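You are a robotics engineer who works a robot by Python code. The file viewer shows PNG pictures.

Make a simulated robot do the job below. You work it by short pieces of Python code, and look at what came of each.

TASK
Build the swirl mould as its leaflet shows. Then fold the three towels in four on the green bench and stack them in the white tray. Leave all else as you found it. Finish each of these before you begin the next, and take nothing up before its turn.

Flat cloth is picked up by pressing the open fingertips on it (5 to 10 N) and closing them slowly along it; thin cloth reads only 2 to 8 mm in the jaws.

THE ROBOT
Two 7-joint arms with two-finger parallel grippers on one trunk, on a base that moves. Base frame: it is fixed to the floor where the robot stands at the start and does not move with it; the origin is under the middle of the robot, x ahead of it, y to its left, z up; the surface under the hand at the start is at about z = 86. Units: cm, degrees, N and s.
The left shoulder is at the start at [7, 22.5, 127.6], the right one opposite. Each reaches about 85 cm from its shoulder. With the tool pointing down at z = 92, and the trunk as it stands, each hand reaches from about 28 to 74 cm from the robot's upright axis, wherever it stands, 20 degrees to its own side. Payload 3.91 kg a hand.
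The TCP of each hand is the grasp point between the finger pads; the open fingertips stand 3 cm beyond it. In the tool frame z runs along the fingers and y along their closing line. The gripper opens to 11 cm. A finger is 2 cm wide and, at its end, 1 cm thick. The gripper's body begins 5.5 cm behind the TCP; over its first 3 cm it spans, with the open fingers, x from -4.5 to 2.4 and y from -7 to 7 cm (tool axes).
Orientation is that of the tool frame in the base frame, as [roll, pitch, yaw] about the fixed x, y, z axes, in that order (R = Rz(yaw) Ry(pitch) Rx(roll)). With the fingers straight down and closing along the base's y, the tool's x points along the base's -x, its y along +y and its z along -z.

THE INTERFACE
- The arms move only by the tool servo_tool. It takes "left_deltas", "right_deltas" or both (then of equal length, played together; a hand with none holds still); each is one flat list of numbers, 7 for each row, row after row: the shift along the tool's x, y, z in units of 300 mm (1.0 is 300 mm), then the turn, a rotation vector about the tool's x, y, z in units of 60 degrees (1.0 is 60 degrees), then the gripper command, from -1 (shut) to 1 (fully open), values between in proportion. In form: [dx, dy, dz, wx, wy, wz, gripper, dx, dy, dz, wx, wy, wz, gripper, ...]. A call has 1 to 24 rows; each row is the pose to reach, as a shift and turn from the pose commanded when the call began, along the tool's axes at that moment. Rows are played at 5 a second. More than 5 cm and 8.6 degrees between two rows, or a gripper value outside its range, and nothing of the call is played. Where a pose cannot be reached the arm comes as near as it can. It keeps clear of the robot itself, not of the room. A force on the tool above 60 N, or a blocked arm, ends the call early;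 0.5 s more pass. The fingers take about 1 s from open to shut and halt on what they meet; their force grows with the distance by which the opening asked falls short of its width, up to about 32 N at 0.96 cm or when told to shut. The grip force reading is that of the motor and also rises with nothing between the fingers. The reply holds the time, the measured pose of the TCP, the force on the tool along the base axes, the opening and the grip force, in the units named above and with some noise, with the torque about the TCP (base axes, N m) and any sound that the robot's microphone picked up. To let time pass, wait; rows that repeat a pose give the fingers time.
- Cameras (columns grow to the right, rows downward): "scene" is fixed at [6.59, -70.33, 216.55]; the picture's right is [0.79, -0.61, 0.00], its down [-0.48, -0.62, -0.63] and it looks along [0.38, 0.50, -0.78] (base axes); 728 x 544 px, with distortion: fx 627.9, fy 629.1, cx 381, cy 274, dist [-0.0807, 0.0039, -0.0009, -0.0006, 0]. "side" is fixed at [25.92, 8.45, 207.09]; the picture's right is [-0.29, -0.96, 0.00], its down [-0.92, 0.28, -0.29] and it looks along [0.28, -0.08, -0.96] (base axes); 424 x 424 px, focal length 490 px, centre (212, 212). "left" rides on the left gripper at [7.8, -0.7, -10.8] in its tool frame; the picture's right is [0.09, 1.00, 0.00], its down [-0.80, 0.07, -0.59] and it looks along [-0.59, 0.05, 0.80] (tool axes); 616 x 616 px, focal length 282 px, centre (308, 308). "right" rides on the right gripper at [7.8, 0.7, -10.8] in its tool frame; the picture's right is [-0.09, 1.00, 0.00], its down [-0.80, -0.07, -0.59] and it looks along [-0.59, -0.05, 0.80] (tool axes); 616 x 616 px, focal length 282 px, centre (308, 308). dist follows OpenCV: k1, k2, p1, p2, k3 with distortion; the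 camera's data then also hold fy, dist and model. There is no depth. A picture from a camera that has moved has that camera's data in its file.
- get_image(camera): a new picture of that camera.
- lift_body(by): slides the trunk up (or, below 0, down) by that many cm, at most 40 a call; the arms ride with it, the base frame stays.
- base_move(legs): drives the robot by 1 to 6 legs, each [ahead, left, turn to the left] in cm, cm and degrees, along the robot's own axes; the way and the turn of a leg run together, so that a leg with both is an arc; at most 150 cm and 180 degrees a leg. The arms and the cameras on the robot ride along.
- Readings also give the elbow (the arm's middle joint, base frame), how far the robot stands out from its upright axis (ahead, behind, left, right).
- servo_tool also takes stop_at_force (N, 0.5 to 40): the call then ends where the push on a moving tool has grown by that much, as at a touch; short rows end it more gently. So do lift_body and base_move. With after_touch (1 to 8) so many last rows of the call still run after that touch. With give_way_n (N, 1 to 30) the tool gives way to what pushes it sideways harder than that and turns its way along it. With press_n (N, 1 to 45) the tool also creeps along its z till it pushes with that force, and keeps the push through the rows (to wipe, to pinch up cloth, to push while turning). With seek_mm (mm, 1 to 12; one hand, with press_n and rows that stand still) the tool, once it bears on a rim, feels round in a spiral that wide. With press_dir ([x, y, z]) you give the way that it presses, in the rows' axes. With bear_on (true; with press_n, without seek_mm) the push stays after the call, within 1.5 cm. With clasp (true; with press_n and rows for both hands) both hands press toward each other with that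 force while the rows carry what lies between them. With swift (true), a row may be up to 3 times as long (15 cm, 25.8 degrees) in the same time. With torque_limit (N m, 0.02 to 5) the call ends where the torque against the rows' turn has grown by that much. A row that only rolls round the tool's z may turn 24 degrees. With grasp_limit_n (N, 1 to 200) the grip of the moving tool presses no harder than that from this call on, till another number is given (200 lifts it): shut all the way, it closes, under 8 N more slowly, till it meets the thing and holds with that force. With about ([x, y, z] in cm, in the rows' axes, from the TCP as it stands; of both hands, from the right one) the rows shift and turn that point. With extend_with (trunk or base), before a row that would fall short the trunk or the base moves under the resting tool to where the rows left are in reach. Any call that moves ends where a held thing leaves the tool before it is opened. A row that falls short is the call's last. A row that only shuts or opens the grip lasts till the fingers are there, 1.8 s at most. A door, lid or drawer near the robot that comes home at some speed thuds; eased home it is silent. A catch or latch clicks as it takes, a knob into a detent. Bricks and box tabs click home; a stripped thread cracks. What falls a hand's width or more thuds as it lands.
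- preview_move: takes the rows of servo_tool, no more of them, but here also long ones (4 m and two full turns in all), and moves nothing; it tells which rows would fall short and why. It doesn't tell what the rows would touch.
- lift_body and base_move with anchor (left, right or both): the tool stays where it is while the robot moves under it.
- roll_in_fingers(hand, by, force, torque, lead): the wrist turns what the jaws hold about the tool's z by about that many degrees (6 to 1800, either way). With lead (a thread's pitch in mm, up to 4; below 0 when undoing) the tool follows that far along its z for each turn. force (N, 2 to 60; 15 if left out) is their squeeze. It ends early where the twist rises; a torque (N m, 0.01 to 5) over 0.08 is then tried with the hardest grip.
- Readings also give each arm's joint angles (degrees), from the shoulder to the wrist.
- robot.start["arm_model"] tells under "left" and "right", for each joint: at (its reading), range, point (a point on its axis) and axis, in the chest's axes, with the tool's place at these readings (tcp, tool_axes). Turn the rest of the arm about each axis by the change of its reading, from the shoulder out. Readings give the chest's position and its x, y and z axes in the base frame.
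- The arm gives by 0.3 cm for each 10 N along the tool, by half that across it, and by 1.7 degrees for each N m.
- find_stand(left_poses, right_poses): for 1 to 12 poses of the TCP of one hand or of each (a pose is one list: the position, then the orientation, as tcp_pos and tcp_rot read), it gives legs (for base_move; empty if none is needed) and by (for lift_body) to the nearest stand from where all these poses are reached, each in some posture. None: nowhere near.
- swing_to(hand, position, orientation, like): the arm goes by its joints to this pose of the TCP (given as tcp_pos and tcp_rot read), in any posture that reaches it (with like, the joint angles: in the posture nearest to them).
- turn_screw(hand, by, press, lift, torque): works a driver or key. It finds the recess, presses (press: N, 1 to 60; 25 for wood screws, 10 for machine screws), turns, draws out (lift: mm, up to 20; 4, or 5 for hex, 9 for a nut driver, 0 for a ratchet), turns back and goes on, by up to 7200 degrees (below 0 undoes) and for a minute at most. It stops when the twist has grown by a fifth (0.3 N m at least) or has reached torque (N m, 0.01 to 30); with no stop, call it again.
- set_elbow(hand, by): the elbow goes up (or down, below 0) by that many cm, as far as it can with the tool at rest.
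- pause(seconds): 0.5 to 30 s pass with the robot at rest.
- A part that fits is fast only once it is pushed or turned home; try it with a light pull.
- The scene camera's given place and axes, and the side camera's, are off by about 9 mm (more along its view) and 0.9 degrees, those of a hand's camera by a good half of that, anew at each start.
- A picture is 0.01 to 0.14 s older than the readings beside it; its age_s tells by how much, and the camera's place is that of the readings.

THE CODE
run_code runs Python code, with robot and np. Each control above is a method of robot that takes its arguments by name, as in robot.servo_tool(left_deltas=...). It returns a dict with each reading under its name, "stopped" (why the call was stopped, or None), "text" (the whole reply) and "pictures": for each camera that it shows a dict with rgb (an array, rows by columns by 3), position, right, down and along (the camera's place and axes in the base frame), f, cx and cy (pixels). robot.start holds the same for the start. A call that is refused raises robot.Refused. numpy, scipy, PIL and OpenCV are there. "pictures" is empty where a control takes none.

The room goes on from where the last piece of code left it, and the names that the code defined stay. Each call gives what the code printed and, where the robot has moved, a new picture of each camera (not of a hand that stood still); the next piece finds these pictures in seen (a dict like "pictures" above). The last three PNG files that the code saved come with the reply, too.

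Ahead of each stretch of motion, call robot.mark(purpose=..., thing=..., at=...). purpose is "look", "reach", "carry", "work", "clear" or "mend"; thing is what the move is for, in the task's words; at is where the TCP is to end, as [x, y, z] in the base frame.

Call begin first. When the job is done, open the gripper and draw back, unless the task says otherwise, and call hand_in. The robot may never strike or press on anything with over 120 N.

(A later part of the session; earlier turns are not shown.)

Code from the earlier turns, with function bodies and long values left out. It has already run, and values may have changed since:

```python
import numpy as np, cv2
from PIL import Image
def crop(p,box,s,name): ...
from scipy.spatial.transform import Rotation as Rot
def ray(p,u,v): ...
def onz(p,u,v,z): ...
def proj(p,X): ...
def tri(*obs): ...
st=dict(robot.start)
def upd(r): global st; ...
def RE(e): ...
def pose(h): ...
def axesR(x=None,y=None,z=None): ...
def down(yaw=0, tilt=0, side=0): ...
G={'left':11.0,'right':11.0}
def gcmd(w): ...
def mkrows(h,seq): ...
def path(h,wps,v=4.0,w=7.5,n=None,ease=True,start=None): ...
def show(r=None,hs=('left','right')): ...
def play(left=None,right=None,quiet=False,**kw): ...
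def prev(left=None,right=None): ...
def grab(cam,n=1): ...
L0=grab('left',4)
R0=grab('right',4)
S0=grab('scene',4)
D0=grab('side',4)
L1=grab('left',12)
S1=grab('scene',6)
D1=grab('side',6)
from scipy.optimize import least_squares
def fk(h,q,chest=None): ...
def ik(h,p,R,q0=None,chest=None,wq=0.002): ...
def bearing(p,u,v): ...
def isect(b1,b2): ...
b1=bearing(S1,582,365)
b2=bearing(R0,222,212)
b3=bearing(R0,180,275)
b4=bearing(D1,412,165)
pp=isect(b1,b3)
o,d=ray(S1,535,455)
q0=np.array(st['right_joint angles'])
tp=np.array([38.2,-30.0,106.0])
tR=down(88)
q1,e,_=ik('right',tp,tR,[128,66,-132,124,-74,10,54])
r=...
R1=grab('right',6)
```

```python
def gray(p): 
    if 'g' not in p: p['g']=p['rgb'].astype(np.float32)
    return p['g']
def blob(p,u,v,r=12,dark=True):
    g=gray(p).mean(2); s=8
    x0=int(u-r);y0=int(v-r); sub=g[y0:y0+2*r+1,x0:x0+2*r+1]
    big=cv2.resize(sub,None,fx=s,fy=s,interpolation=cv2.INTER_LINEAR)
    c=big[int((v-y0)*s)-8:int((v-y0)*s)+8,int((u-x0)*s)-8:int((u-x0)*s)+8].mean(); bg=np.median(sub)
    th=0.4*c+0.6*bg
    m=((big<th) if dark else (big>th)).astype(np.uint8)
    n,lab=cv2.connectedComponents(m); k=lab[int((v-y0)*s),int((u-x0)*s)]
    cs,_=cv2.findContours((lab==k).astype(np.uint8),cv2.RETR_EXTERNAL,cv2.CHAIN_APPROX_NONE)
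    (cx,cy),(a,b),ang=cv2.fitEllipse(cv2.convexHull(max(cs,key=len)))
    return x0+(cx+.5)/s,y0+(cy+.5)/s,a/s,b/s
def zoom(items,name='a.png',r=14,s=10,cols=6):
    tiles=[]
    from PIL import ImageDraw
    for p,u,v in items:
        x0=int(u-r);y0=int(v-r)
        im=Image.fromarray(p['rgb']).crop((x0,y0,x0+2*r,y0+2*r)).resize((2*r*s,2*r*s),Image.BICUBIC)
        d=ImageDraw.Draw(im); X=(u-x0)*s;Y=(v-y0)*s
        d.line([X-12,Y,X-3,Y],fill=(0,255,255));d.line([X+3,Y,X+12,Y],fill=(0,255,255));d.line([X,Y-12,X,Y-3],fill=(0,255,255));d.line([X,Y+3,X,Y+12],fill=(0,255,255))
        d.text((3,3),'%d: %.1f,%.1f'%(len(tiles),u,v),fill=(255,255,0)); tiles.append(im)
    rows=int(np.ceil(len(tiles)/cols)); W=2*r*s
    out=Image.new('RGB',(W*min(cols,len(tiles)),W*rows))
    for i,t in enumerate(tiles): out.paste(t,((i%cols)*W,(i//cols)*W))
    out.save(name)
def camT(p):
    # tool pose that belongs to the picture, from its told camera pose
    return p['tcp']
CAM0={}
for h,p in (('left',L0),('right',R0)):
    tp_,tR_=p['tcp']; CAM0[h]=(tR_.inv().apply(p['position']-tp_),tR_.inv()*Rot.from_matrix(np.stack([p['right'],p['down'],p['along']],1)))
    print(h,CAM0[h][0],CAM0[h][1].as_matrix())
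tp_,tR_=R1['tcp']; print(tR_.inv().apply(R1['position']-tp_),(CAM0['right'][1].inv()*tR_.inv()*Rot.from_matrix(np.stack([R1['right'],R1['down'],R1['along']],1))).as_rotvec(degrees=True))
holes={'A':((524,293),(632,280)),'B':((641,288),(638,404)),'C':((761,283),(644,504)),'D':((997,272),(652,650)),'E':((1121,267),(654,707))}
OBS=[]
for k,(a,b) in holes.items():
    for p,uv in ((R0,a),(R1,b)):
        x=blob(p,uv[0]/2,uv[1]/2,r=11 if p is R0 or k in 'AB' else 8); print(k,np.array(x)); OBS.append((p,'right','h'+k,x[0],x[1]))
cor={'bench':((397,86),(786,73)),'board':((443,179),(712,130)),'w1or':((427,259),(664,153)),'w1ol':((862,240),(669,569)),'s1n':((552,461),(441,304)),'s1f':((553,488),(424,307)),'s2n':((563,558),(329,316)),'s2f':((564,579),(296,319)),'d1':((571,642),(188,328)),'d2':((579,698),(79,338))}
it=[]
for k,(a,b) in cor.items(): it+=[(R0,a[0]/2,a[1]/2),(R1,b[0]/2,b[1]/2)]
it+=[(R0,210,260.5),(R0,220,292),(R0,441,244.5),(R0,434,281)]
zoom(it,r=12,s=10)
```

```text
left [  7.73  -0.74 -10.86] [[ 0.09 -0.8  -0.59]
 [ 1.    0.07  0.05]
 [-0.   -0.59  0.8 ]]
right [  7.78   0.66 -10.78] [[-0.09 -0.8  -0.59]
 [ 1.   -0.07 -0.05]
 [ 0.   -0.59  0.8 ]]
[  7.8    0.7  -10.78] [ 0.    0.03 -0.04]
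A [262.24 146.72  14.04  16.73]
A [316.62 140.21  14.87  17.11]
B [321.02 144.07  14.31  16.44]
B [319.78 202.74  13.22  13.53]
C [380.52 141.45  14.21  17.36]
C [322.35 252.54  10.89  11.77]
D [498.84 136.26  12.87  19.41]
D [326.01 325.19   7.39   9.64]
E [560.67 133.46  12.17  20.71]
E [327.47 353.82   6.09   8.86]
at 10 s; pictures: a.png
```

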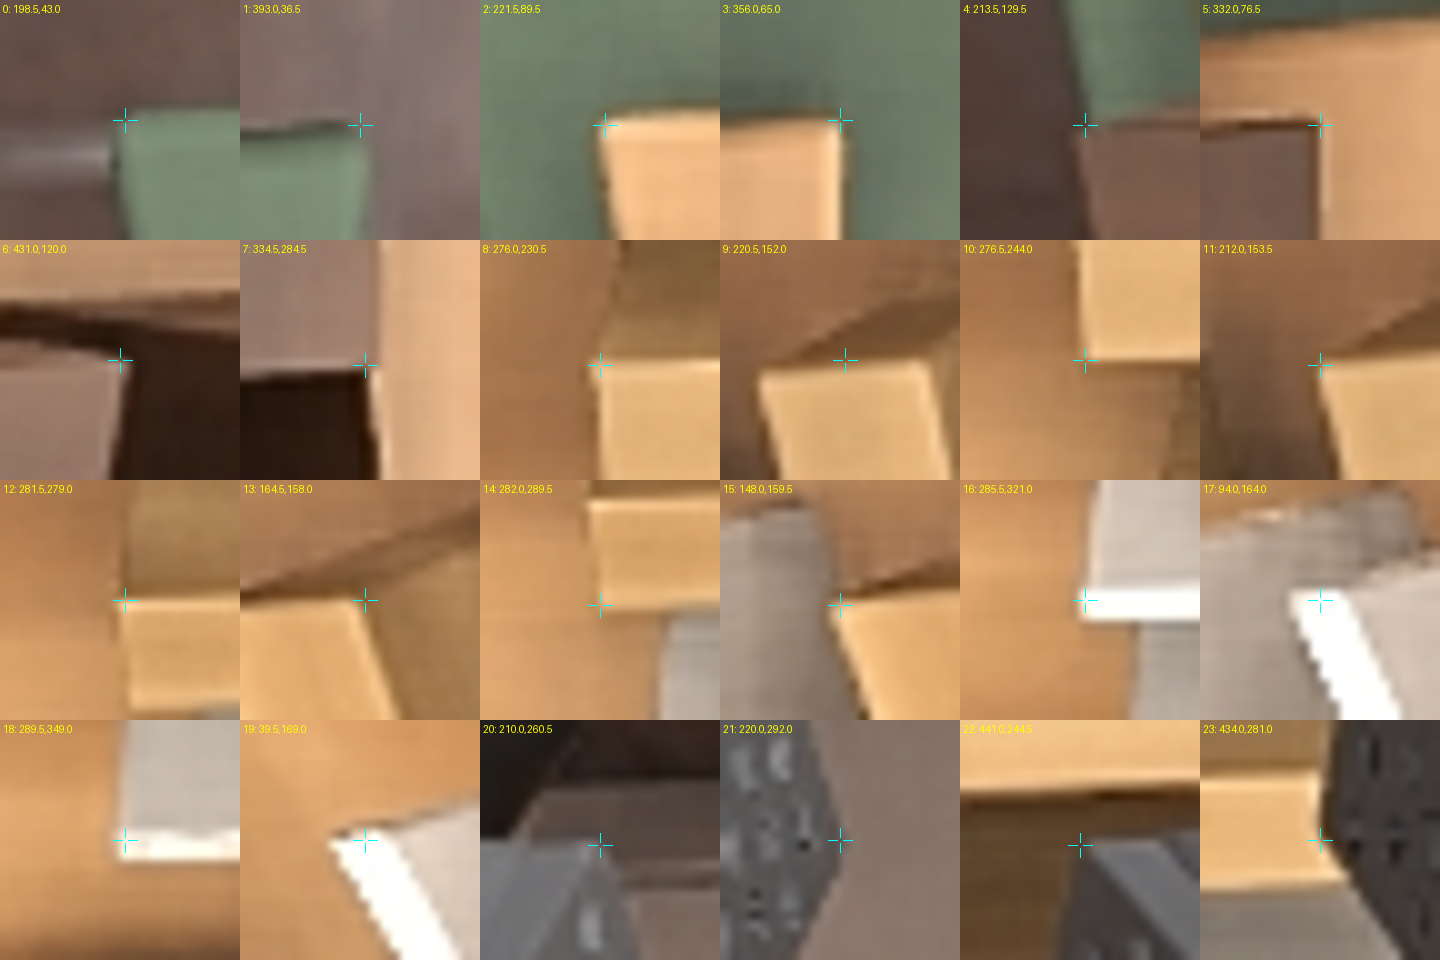

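```python
def grab(cam,n=1):
    ims=[];ps=[];Rs=[];tp=[];tr=[]
    for i in range(n):
        r=robot.get_image(camera=cam); p=dict(r['pictures'][cam]); ims.append(p['rgb'].astype(float))
        ps.append(p['position']);Rs.append(np.stack([p['right'],p['down'],p['along']],1))
        if cam in('left','right'):
            tp.append(r.get(cam+'_tcp_pos',st[cam+'_tcp_pos'])); tr.append(r.get(cam+'_tcp_rot',st[cam+'_tcp_rot']))
    p['rgb']=np.mean(ims,0).round().astype(np.uint8); p['position']=np.mean(ps,0)
    M=Rot.from_matrix(np.array(Rs)).mean().as_matrix(); p['right'],p['down'],p['along']=M[:,0],M[:,1],M[:,2]; p['cam']=cam
    if tp: p['tcp']=(np.mean(tp,0),RE(np.array(tr)).mean())
    return p
r=robot.get_image(camera='right'); print(r.keys())
for p,c in ((L0,'left'),(L1,'left'),(R0,'right'),(R1,'right'),(S0,'scene'),(S1,'scene'),(D0,'side'),(D1,'side')): p['cam']=c
CAL={c:np.zeros(6) for c in ('left','right','scene','side')}
def cal(p,d=None):
    d=CAL[p['cam']] if d is None else d
    M=np.stack([p['right'],p['down'],p['along']],1); q=dict(p)
    q['position']=p['position']+M@d[:3]; M2=M@Rot.from_rotvec(np.radians(d[3:])).as_matrix()
    q['right'],q['down'],q['along']=M2[:,0],M2[:,1],M2[:,2]; return q
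def toolcam(h,d=None):
    t,R=CAM0[h]; M=R.as_matrix()
    return cal({'position':t,'right':M[:,0],'down':M[:,1],'along':M[:,2],'f':281.7,'cx':308.,'cy':308.,'cam':h},d)
for h,p in (('right',grab('right',20)),('left',grab('left',20))):
    tp_,tR_=p['tcp']; CAM0[h]=(tR_.inv().apply(p['position']-tp_),tR_.inv()*Rot.from_matrix(np.stack([p['right'],p['down'],p['along']],1))); print(CAM0[h][0],p['position'],tp_)
OBS=[(p,k,u,v,0.3) for p,_,k,u,v in OBS]
cor={'bench':((197.5,42.1),(394,36.1)),'board':((220.8,88.8),(356.2,64.3)),'w1or':((212.7,129.5),(332,76)),'w1ol':((432,119.8),(336,284.4)),'s1n':((275.3,230.1),(228.5,152.1)),'s1f':((276.6,244),(212,153.3)),'s2n':((280.7,279),(163.2,157.9)),'s2f':((282,290.2),(147.2,159.3)),'d1':((285.4,321.3),(93.5,163.2)),'d2':((288.9,349.4),(38.5,168.6))}
for k,(a,b) in cor.items(): OBS+=[(R0,k,*a,0.5),(R1,k,*b,0.5)]
FOBS=[('right',(1,-5.5,3),210,259.8,2),('right',(-1,-5.5,3),220.3,293.5,2),('right',(1,5.5,3),440.8,244.3,2),('right',(-1,5.5,3),433.5,281.3,2)]
print(proj(toolcam('right'),[f[1] for f in FOBS]))
PT={}
def BA(OBS,FOBS=(),extra=None,verbose=True):
    from collections import Counter
    cnt=Counter(o[1] for o in OBS); names=[k for k in cnt if cnt[k]>=2]; obs=[o for o in OBS if o[1] in names]
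    cams=sorted({o[0]['cam'] for o in obs}); views=[]
    for o in obs:
        if o[0]['cam'] in('left','right') and not any(o[0] is v for v in views): views.append(o[0])
    vi=lambda p:[i for i,v in enumerate(views) if v is p][0]
    X0=[tri(*[(cal(o[0]),o[2],o[3]) for o in obs if o[1]==k])[0] for k in names]
    nc=len(cams);nv=len(views)
    x0=np.r_[np.concatenate([CAL[c] for c in cams]),np.zeros(6*nv),np.ravel(X0)]
    groups={}
    for i,o in enumerate(obs): groups.setdefault(id(o[0]),[]).append(o)
    def f(x):
        C={c:x[6*i:6*i+6] for i,c in enumerate(cams)}; V=x[6*nc:6*nc+6*nv].reshape(-1,6); X=dict(zip(names,x[6*nc+6*nv:].reshape(-1,3))); res=[]
        for gl in groups.values():
            p=gl[0][0]; d=C[p['cam']]+(V[vi(p)] if p['cam'] in('left','right') else 0)
            uv=np.atleast_2d(proj(cal(p,d),[X[o[1]] for o in gl])); res.append(((uv-np.array([o[2:4] for o in gl]))/np.array([[o[4]] for o in gl])).ravel())
        for h,pt,u,v,s in FOBS:
            if h in C: res.append((proj(toolcam(h,C[h]),pt)-[u,v])/s)
        for c in cams: res.append(C[c]/(np.array([.3,.3,.4,.35,.35,.35])*(1 if c in('left','right') else 2)))
        res.append((V/np.array([.04,.04,.04,.06,.06,.06])).ravel())
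        if extra: res.append(np.array(extra(X)))
        return np.concatenate(res)
    s=least_squares(f,x0,loss='soft_l1',f_scale=2); x=s.x
    cov=np.linalg.pinv(s.jac.T@s.jac); sd=np.sqrt(np.diag(cov))
    for i,c in enumerate(cams): CAL[c]=x[6*i:6*i+6].copy(); print(c,CAL[c],'sd',sd[6*i:6*i+6])
    for i,k in enumerate(names):
        j=6*nc+6*nv+3*i; PT[k]=x[j:j+3].copy()
        if verbose: print(k,PT[k],'sd',sd[j:j+3])
    j=0
    for gl in groups.values():
        for o in gl:
            if np.abs(s.fun[j:j+2]).max()>2.5: print('outlier',o[0]['cam'],o[1],o[2:4],s.fun[j:j+2]*o[4])
            j+=2
    print('rms',np.sqrt(np.mean(s.fun[:j]**2)),'finger res',s.fun[j:j+2*len(FOBS)])
    return s
def ex(X): 
    top=['hA','hB','hC','hD','hE','w1or','w1ol']; return [(X[k][2]-X['hB'][2])/0.03 for k in top if k!='hB']
s=BA(OBS,FOBS,ex)
```

```text
dict_keys(['stopped', 'text', 'taken', 'pictures'])
[  7.8    0.7  -10.78] [ 37.25 -37.73 116.79] [ 38.2  -29.96 106.01]
[  7.76  -0.74 -10.79] [ 51.63   8.76 133.73] [ 63.82   9.08 139.06]
[[206.22 266.15]
 [216.45 296.31]
 [410.04 249.8 ]
 [405.6  282.25]]
right [-0.71 -0.01  1.64  0.01 -0.34 -0.5 ] sd [0.07 0.06 0.12 0.12 0.24 0.28]
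hA [ 37.92 -34.73  94.25] sd [0.05 0.06 0.38]
hB [ 38.1  -30.76  94.24] sd [0.05 0.07 0.38]
hC [ 38.27 -26.79  94.24] sd [0.05 0.13 0.38]
hD [ 38.62 -19.06  94.24] sd [0.09 0.28 0.38]
hE [ 38.79 -15.1   94.24] sd [0.11 0.36 0.38]
bench [ 31.17 -40.05  85.28] sd [0.19 0.16 0.65]
board [ 34.28 -38.66  86.53] sd [0.13 0.13 0.62]
w1or [ 36.69 -37.83  94.24] sd [0.08 0.1  0.38]
w1ol [ 37.34 -23.6   94.24] sd [0.07 0.2  0.38]
s1n [ 43.82 -34.75  94.15] sd [0.12 0.07 0.43]
s1f [ 44.93 -34.82  94.26] sd [0.14 0.07 0.43]
s2n [ 48.29 -34.95  94.23] sd [0.21 0.09 0.44]
s2f [ 49.39 -35.    94.3 ] sd [0.24 0.09 0.44]
d1 [ 53.28 -35.2   94.07] sd [0.33 0.11 0.46]
d2 [ 57.34 -35.34  94.  ] sd [0.44 0.13 0.48]
rms 0.2297191958182009 finger res [ 0.43  0.41  0.69  0.49 -0.23 -0.27 -0.36 -0.39]
at 10 s; pictures: none, as the robot has not moved
```

```python
robot.mark(purpose='reach',thing='first end wall of the mould',at=[38.6,-30.8,93.3])
sl=path('left',[([54,14,122],down(-40,48)),([48,22,104],down(-92,25))])
sr=path('right',[([38.6,-30.78,100.5],down(87.45),4.8),([38.6,-30.78,93.3],None,4.8)],n=len(sl))
print(len(sl)); prev(left=sl,right=sr)
r=play(left=sl,right=sr)
R2=grab('right',6);L2=grab('left',6)
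Image.fromarray(R2['rgb']).resize((1232,1232),Image.LANCZOS).save('a.png')
Image.fromarray(L2['rgb']).resize((1232,1232),Image.LANCZOS).save('b.png')
```

```text
16
every row is in reach
left p [48.19, 21.95, 103.99] rot [179.7, 25.3, 87.6] F [-0.6, -0.3, 3.2] T [0.3, -0.16, 0.04] w 11.01 gf 0.1 J [116.6, 58.6, -123.3, 104.0, -58.0, 28.8, 46.8] el [22.8, 47.2, 134.3]
right p [38.64, -30.79, 93.27] rot [-179.9, 0.1, -92.4] F [-1.6, -0.6, 0.2] T [0.03, -0.24, -0.08] w 4.82 gf 0.0 J [108.1, 67.8, -127.7, 118.0, -68.1, -3.7, 49.6] el [19.5, -49.7, 130.5]
  | left joints allow a turn about the tool's z of: [220.0, -130.0]
  | right joints allow a turn about the tool's z of: [120.0, -220.0]
at 15 s; pictures: scene, right, left, side, a.png, b.png
```

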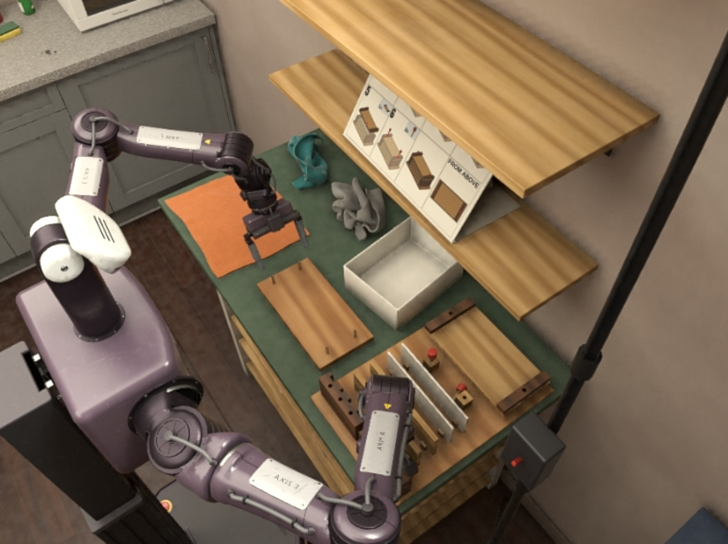

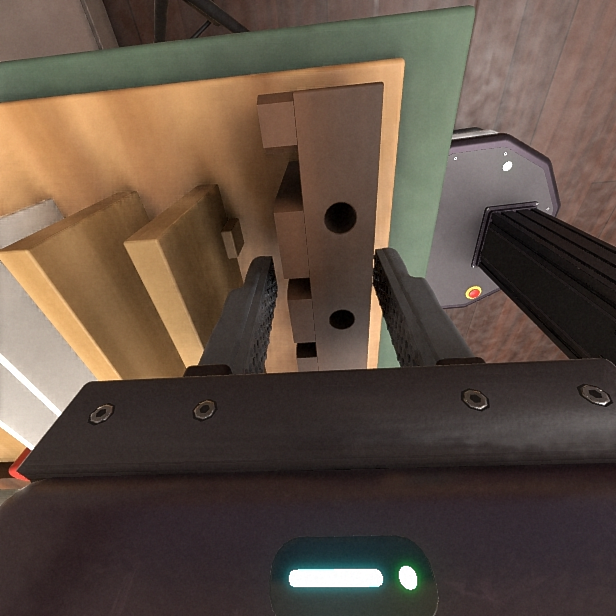

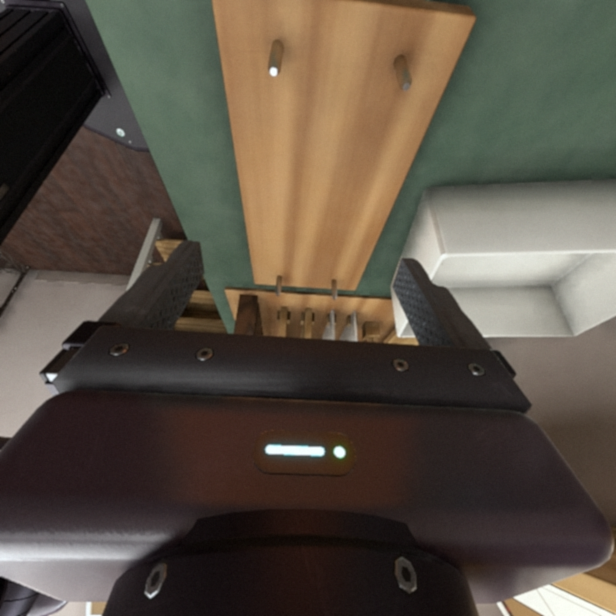

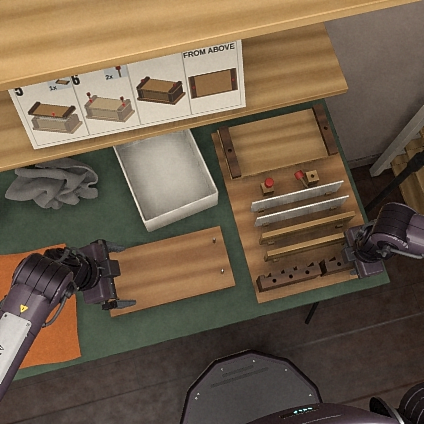

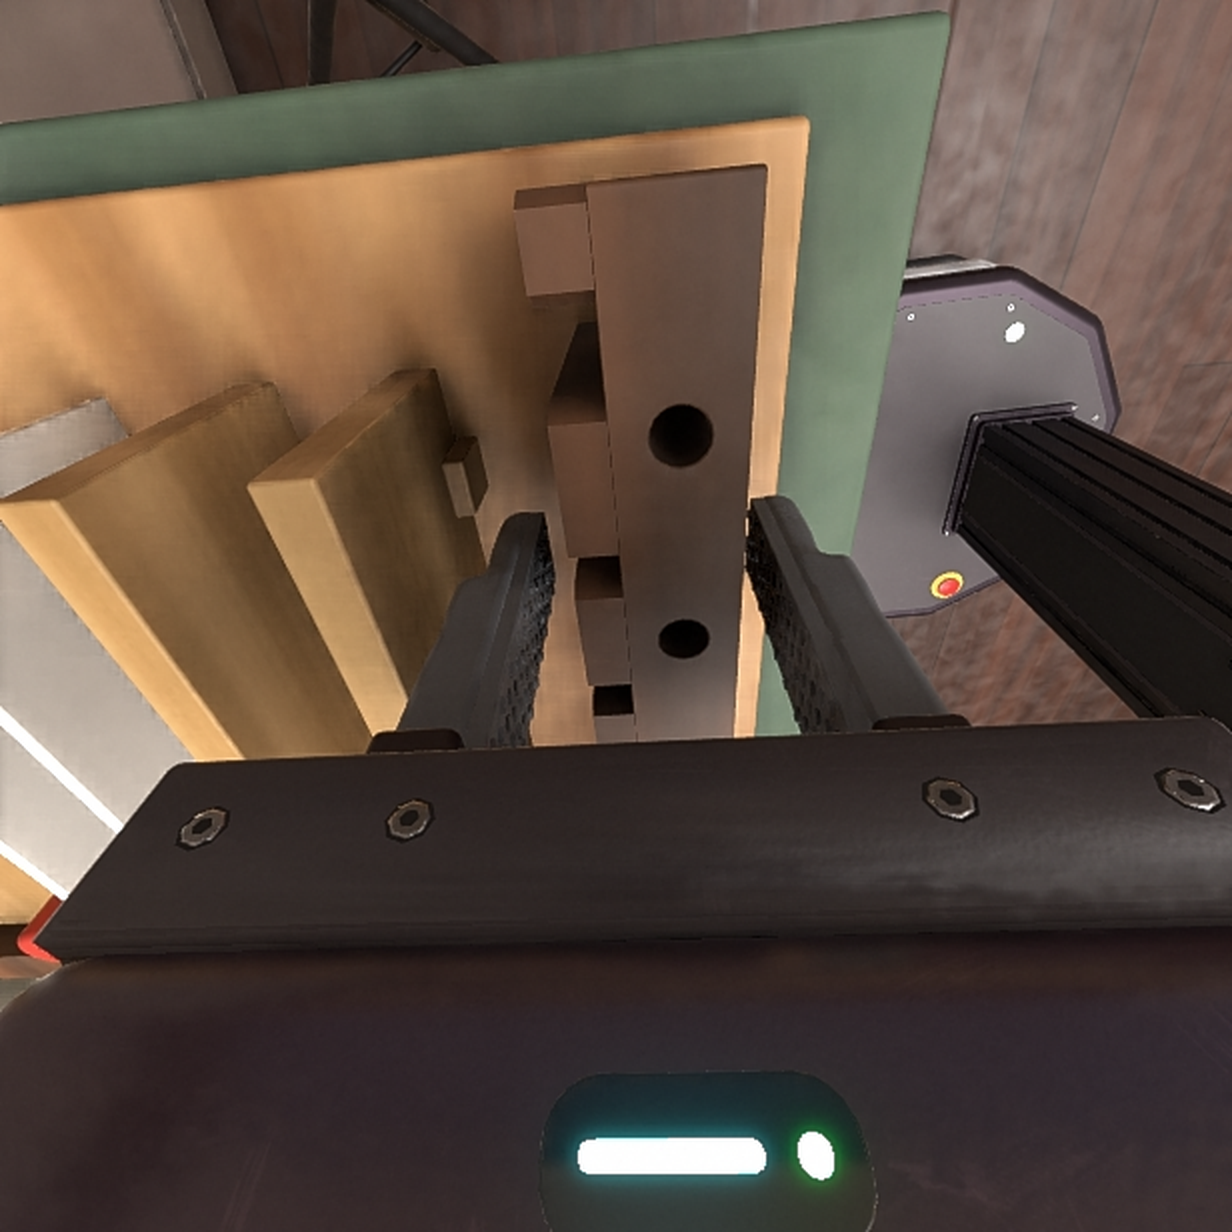

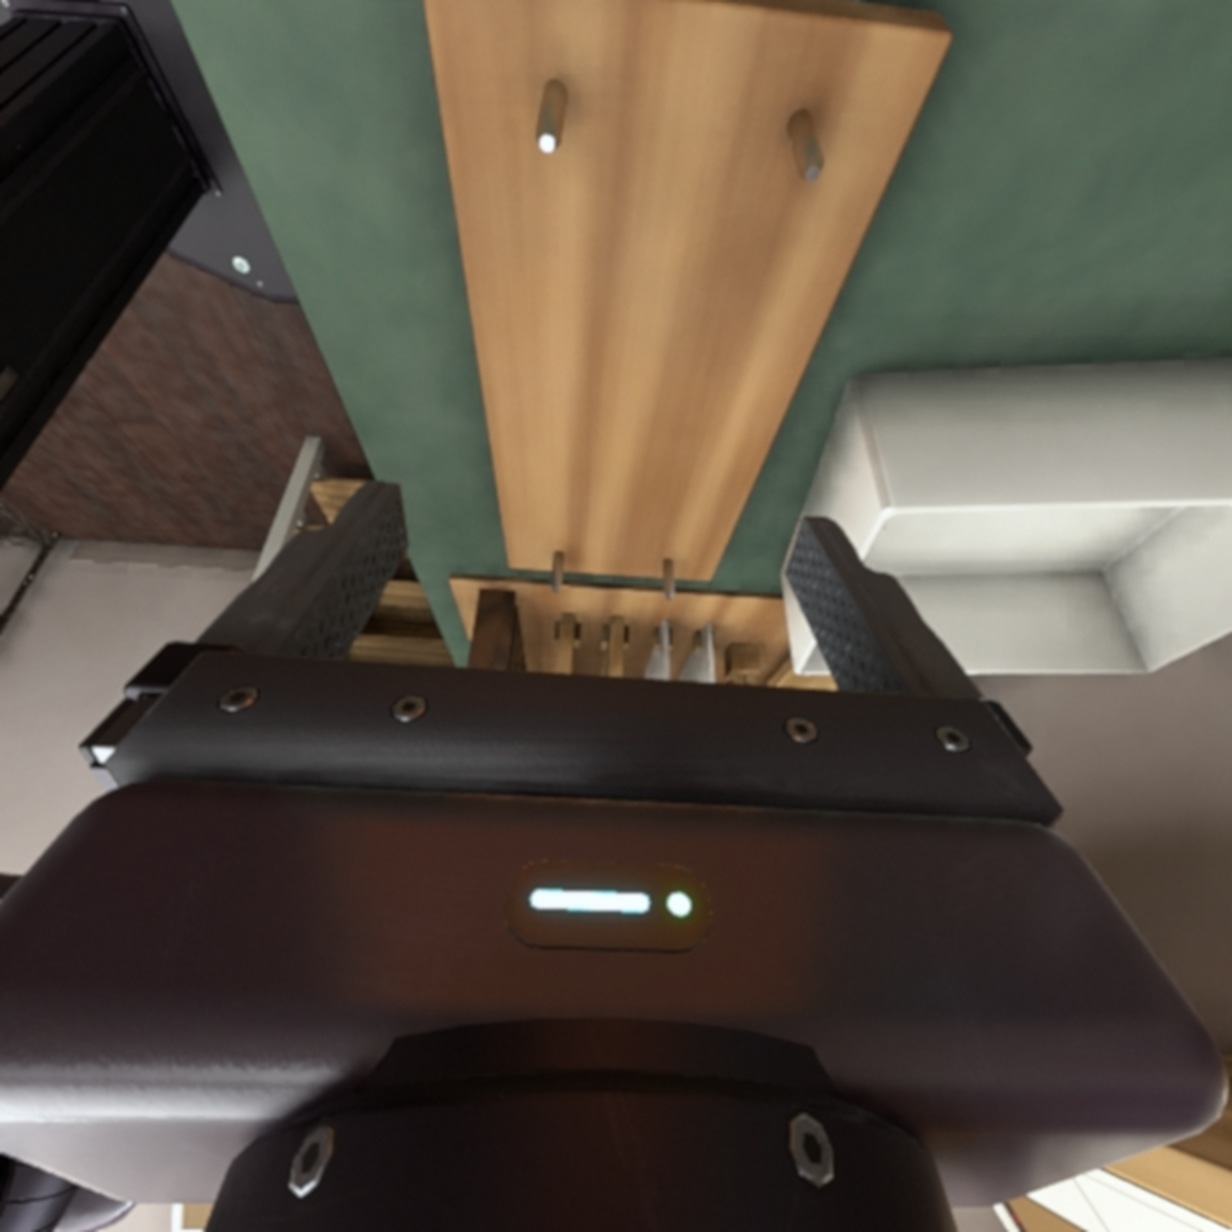

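```python
S2=grab('scene',8);D2=grab('side',8)
for k in ('hA','hB','bench','board','w1or','s1n','s1f','s2n'): print(k,proj(cal(R2),PT[k]))
print(blob(R2,340.5,217.5,22),blob(R2,342,319.5,18))
it=[(R2,474.5,5.5),(R2,404.5,58.5),(R2,383.5,82),(R2,158,239.5),(R2,124,241.5),(R2,26,250),(R2,272,256.5),(R2,277.5,288),(R2,375,249),(R2,372,283),
 (L2,273.5,71.5),(L2,406,86),(L2,279.5,293),(L2,334.5,297),(L2,475,17),(L2,254,284),(L2,356,290.5),(L2,225,288.5),(L2,200,242),(L2,204,277),(L2,402,259),(L2,392,289),(L2,442.5,255),(L2,277,46)]
zoom(it,r=12,s=10)
it=[(L0,201.7,120),(L0,476,161.5),(L0,210,209),(L0,442,238.5),(L0,181.3,64.3),(L0,502,117.3),(L0,197.7,230),(L0,439.3,258.7),(L0,341.5,302),(R0,551.5,294.5),(R0,549,288),(R0,598,268),
 (D2,222.5,271),(D2,214,240),(D2,235.3,285),(D2,220,226),(D2,112,317),(D2,258.5,303),(S2,326.5,346),(S2,355,330),(S2,272,276),(S2,299,263),(S2,320,367.5),(S2,257,284)]
zoom(it,'b.png',r=12,s=10)
```

```text
hA [339.9  218.01]
hB [341.6  319.86]
bench [474.     4.22]
board [404.82  56.41]
w1or [384.6   81.27]
s1n [156.42 238.98]
s1f [121.41 242.37]
s2n [ 24.28 250.17]
(340.55514335632324, 217.9654998779297, 31.123414993286133, 32.69118881225586) (341.95218086242676, 319.4987564086914, 19.71328353881836, 25.6729793548584)
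at 15 s; pictures: a.png, b.png
```

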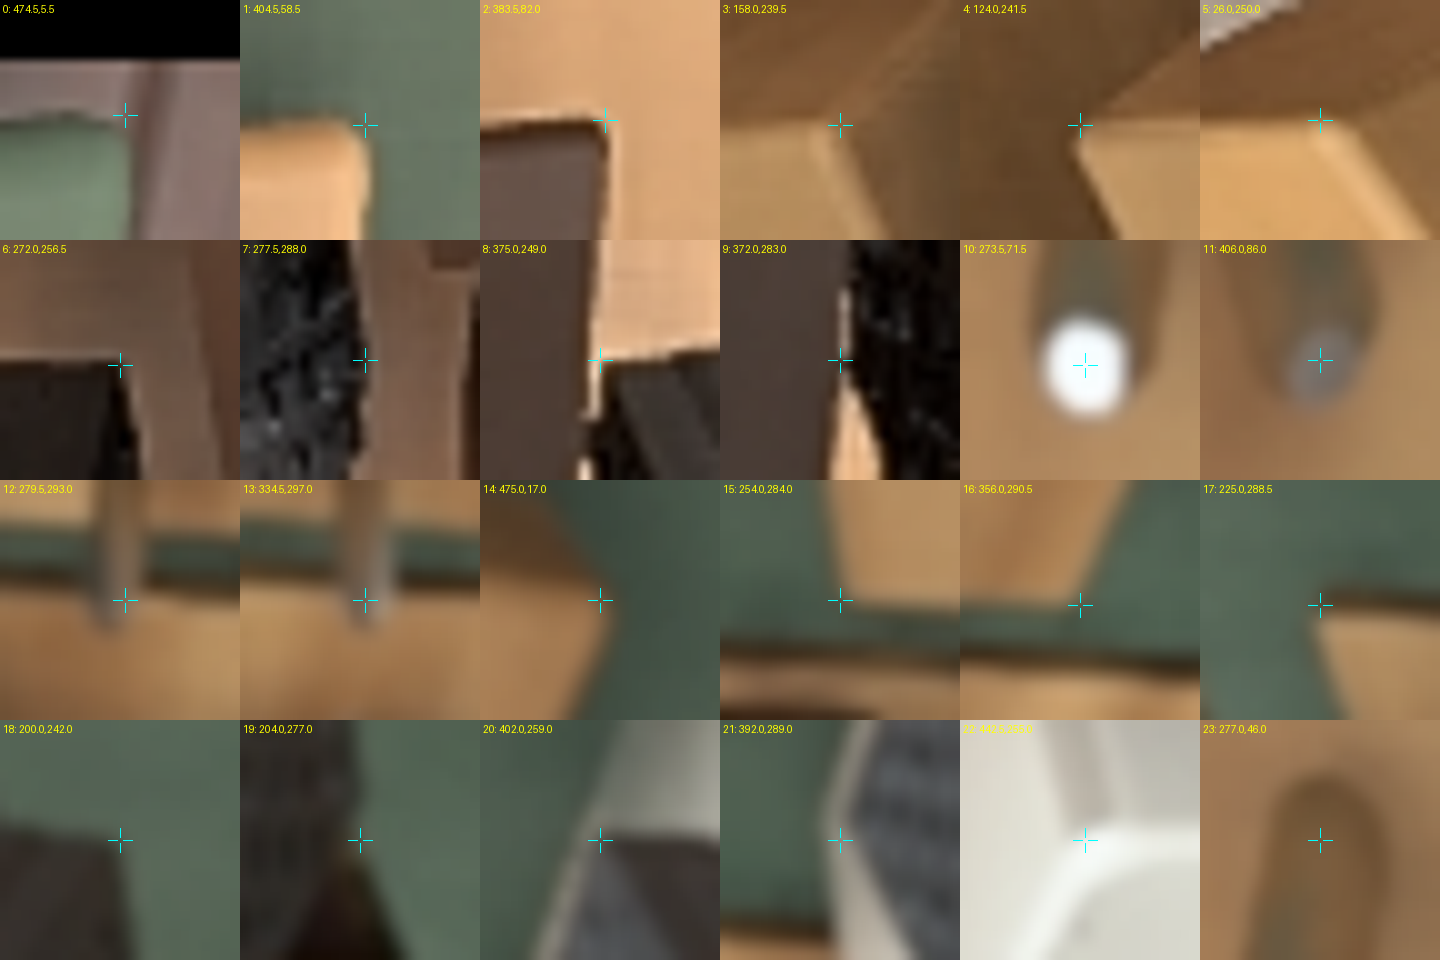

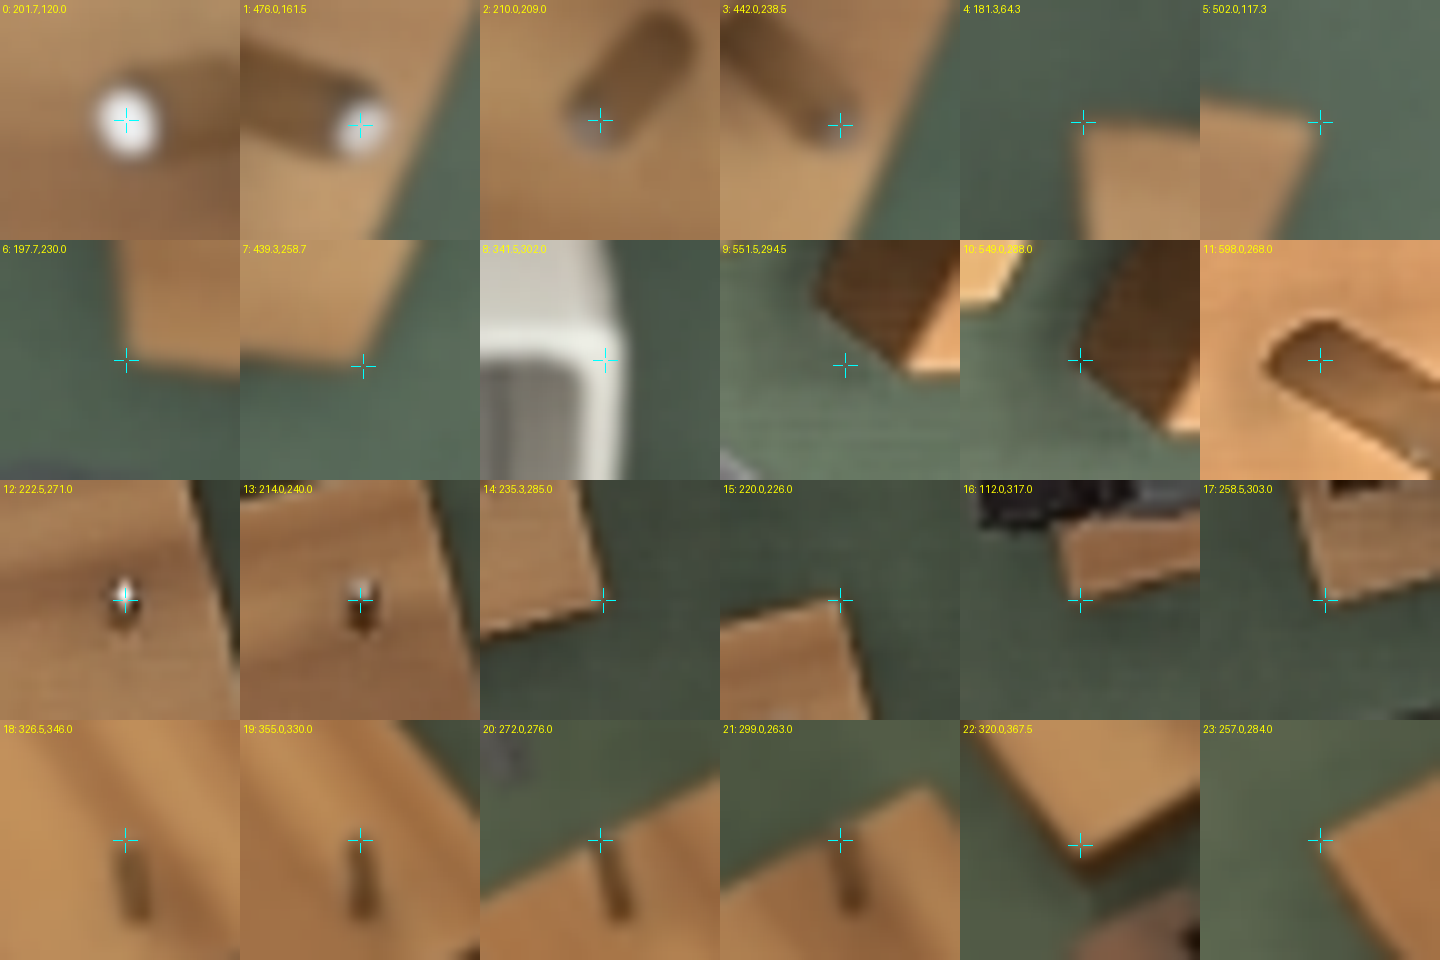

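```python
def add(p,d,s=0.5):
    for k,(u,v) in d.items(): OBS.append((p,k,u,v,s))
add(L0,dict(pNR=(201.9,120.2),pNL=(476.2,162),pFR=(209.8,209.8),pFL=(441.8,239),bNR=(180.5,63.8),bNL=(502.3,116.8),bFR=(197.5,230.2),bFL=(439,258.9)))
add(L2,dict(pNL=(273.6,71.6),pFL=(406,87),pNR=(278.4,294.3),pFR=(334.7,298),bFL=(476.6,16.5),bNR=(254.3,284.2),bFR=(355.3,290.7)))
add(R0,dict(bFR=(557.4,295.3)))
add(D2,dict(pNR=(222.5,270.4),pFR=(214,239),bNR=(235.4,286),bFR=(219.8,225.8),bNL=(111.2,317.4)))
add(S2,dict(bNR=(320.3,367.7),bNL=(256.7,284.2),bFL=(307.8,257.2),pNR=(326.3,346.5),pFR=(355,330.3)))
add(R2,dict(bench=(475.2,5),board=(405.3,57.5),w1or=(383.9,81.6),s1n=(158,239.5),s1f=(122.6,242),s2n=(27.5,250)),0.8)
add(R2,dict(hA=(340.55,217.97),hB=(341.95,319.5)),0.3)
for k,(u,v) in dict(hA=(371.4,255.8),hB=(355.2,259.8),hC=(339,264),hD=(307.4,272.2),hE=(290.8,276.2),hF=(274.4,280.4)).items():
    x=blob(D1,u,v,5); print(k,np.array(x)); add(D1,{k:x[:2]},0.3)
for k,(u,v) in dict(hA=(394.5,470.7),hB=(383,455.5),hE=(340.2,399),hF=(330.5,385.7)).items():
    x=blob(S1,u,v,5); print(k,np.array(x)); add(S1,{k:x[:2]},0.3)
FOBS+=[('right',(1,-2.41,3),272.2,256,2),('right',(-1,-2.41,3),278,289.5,2),('right',(1,2.41,3),374.7,249,2),('left',(1,-5.5,3),199.7,241.8,2),('left',(-1,-5.5,3),203.8,274,2),('left',(1,5.5,3),402,258.3,2),('left',(-1,5.5,3),392.3,288.7,2)]
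def ex(X): 
    o=[]
    for grp in (['hA','hB','hC','hD','hE','hF','w1or','w1ol'],['pNR','pFR','pNL','pFL'],['bNR','bFR','bNL','bFL']):
        o+=[(X[k][2]-X[grp[0]][2])/0.02 for k in grp[1:]]
    n=np.linalg.norm
    o+=[(n(X['pNR']-X['pFR'])-n(X['hA']-X['hC']))/0.01,(n(X['pNL']-X['pFL'])-n(X['hA']-X['hC']))/0.01,(n(X['pNL']-X['pFR'])-n(X['pNR']-X['pFL']))/0.01,(n(X['bNL']-X['bFR'])-n(X['bNR']-X['bFL']))/0.01]
    o+=list((X['pNL']+X['pFR']-X['pNR']-X['pFL'])[:2]/0.01)+list((X['bNL']+X['bFR']-X['bNR']-X['bFL'])[:2]/0.01)+list((X['pNL']+X['pFR']-X['bNL']-X['bFR'])[:2]/0.02)
    return o
s=BA(OBS,FOBS,ex)
n=np.linalg.norm
print(n(PT['hA']-PT['hC']),n(PT['pNL']-PT['pNR']),PT['pNL']-PT['pNR'],PT['pFR']-PT['pNR'],PT['bNL']-PT['bNR'],PT['bFR']-PT['bNR'])
```

```text
hA [371.29 255.91   3.77   4.09]
hB [355.21 259.95   3.97   4.32]
hC [339.08 264.1    3.91   4.36]
hD [307.35 272.2    3.82   4.1 ]
hE [290.89 276.39   3.65   4.  ]
hF [274.41 280.71   3.77   3.86]
hA [394.54 471.09   4.31   4.64]
hB [383.02 455.81   4.3    4.53]
hE [340.49 399.11   3.78   4.13]
hF [330.37 385.8    3.59   4.2 ]
left [ 0.34  0.35 -0.24 -0.25  0.26  0.14] sd [0.08 0.07 0.1  0.13 0.16 0.14]
right [-0.72 -0.01  1.62  0.01 -0.2  -0.67] sd [0.04 0.05 0.08 0.11 0.11 0.12]
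scene [ 0.01 -0.02  0.09 -0.18  0.16  0.07] sd [0.51 0.5  0.36 0.19 0.19 0.2 ]
side [ 0.05  0.03  0.03 -0.07  0.18 -0.24] sd [0.5  0.53 0.27 0.26 0.23 0.13]
hA [ 37.91 -34.73  94.18] sd [0.04 0.04 0.08]
hB [ 38.08 -30.75  94.18] sd [0.04 0.04 0.08]
hC [ 38.24 -26.76  94.18] sd [0.04 0.04 0.08]
hD [ 38.55 -18.99  94.18] sd [0.04 0.05 0.08]
hE [ 38.71 -15.01  94.17] sd [0.04 0.06 0.08]
bench [ 31.18 -40.07  85.35] sd [0.07 0.06 0.19]
board [ 34.28 -38.67  86.51] sd [0.06 0.05 0.21]
w1or [ 36.7  -37.85  94.17] sd [0.04 0.04 0.09]
w1ol [ 37.29 -23.56  94.17] sd [0.04 0.05 0.09]
s1n [ 43.82 -34.72  94.12] sd [0.06 0.04 0.12]
s1f [ 44.96 -34.79  94.19] sd [0.06 0.04 0.11]
s2n [ 48.34 -34.9   94.13] sd [0.07 0.04 0.11]
s2f [ 49.43 -34.95  94.23] sd [0.13 0.05 0.23]
d1 [ 53.33 -35.14  94.  ] sd [0.18 0.05 0.25]
d2 [ 57.41 -35.27  93.93] sd [0.24 0.06 0.27]
pNR [45.02 -0.35 90.92] sd [0.05 0.05 0.08]
pNL [46.09 25.47 90.92] sd [0.07 0.07 0.08]
pFR [52.99 -0.68 90.91] sd [0.05 0.05 0.08]
pFL [54.05 25.14 90.92] sd [0.07 0.07 0.08]
bNR [41.19 -2.7  87.79] sd [0.06 0.06 0.08]
bNL [42.39 28.1  87.79] sd [0.08 0.08 0.08]
bFR [56.67 -3.31 87.79] sd [0.06 0.06 0.08]
bFL [57.88 27.49 87.78] sd [0.08 0.08 0.08]
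hF [ 38.84 -11.01  94.18] sd [0.06 0.07 0.09]
rms 0.4528947761213708 finger res [ 0.35  0.29  0.55  0.37 -0.45  0.01 -0.63 -0.17  0.4   0.    0.43  0.56
 -0.66 -0.01  0.56  0.18  0.9   0.35  0.06  0.08  0.1  -0.02]
7.973002151649981 25.836866431724836 [ 1.06 25.81  0.01] [ 7.97 -0.33 -0.01] [ 1.21 30.8  -0.  ] [15.48 -0.61  0.  ]
at 15 s; pictures: none, as the robot has not moved
```

```python
def grip(h,w,n=1,**kw):
    r=upd(robot.servo_tool(**{h+'_deltas':[0,0,0,0,0,0,gcmd(w)]*n},**kw)); G[h]=w; show(r,[h]); return r
def up2(p,name='a.png',s=2): Image.fromarray(p['rgb']).resize((p['rgb'].shape[1]*s,p['rgb'].shape[0]*s),Image.LANCZOS).save(name)
r=grip('right',0)
assert 2.6<st['right_gripper_width']<3.5
robot.mark(purpose='carry',thing='first end wall of the mould',at=[49,0,94.6])
sr=path('right',[([38.62,-30.8,99],down(87.45)),([39.5,-28,104],down(92)),([47,-6,103.5],down(165)),([49.02,0,99.0],down(177.63))])
print(len(sr)); prev(right=sr)
r=play(right=sr)
R3=grab('right',6);L3=grab('left',6)
up2(R3); crop(L3,(208,200,408,350),6,'b.png')
```

```text
right p [38.6, -30.81, 93.31] rot [-180.0, 0.1, -92.4] F [-1.2, -0.7, 0.4] T [0.09, -0.27, -0.1] w 3.07 gf 32.4 J [108.2, 67.9, -127.7, 118.0, -68.3, -3.6, 49.6] el [19.5, -49.7, 130.5]
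  | left_mean force: [-0.63, -0.23, 3.27]
  | right_mean force: [-1.5, -0.78, 0.61]
  | right joints allow a turn about the tool's z of: [120.0, -220.0]
17
every row is in reach
right p [49.04, -0.01, 98.97] rot [-180.0, 0.0, -2.3] F [-0.9, -0.6, -2.4] T [0.02, -0.25, -0.14] w 3.07 gf 31.9 J [108.8, 6.2, -119.2, 87.1, -63.7, 19.7, -6.9] el [35.7, -24.0, 136.4]
  | right joints allow a turn about the tool's z of: [190.0, -180.0]
at 20 s; pictures: scene, right, side, a.png, b.png
```

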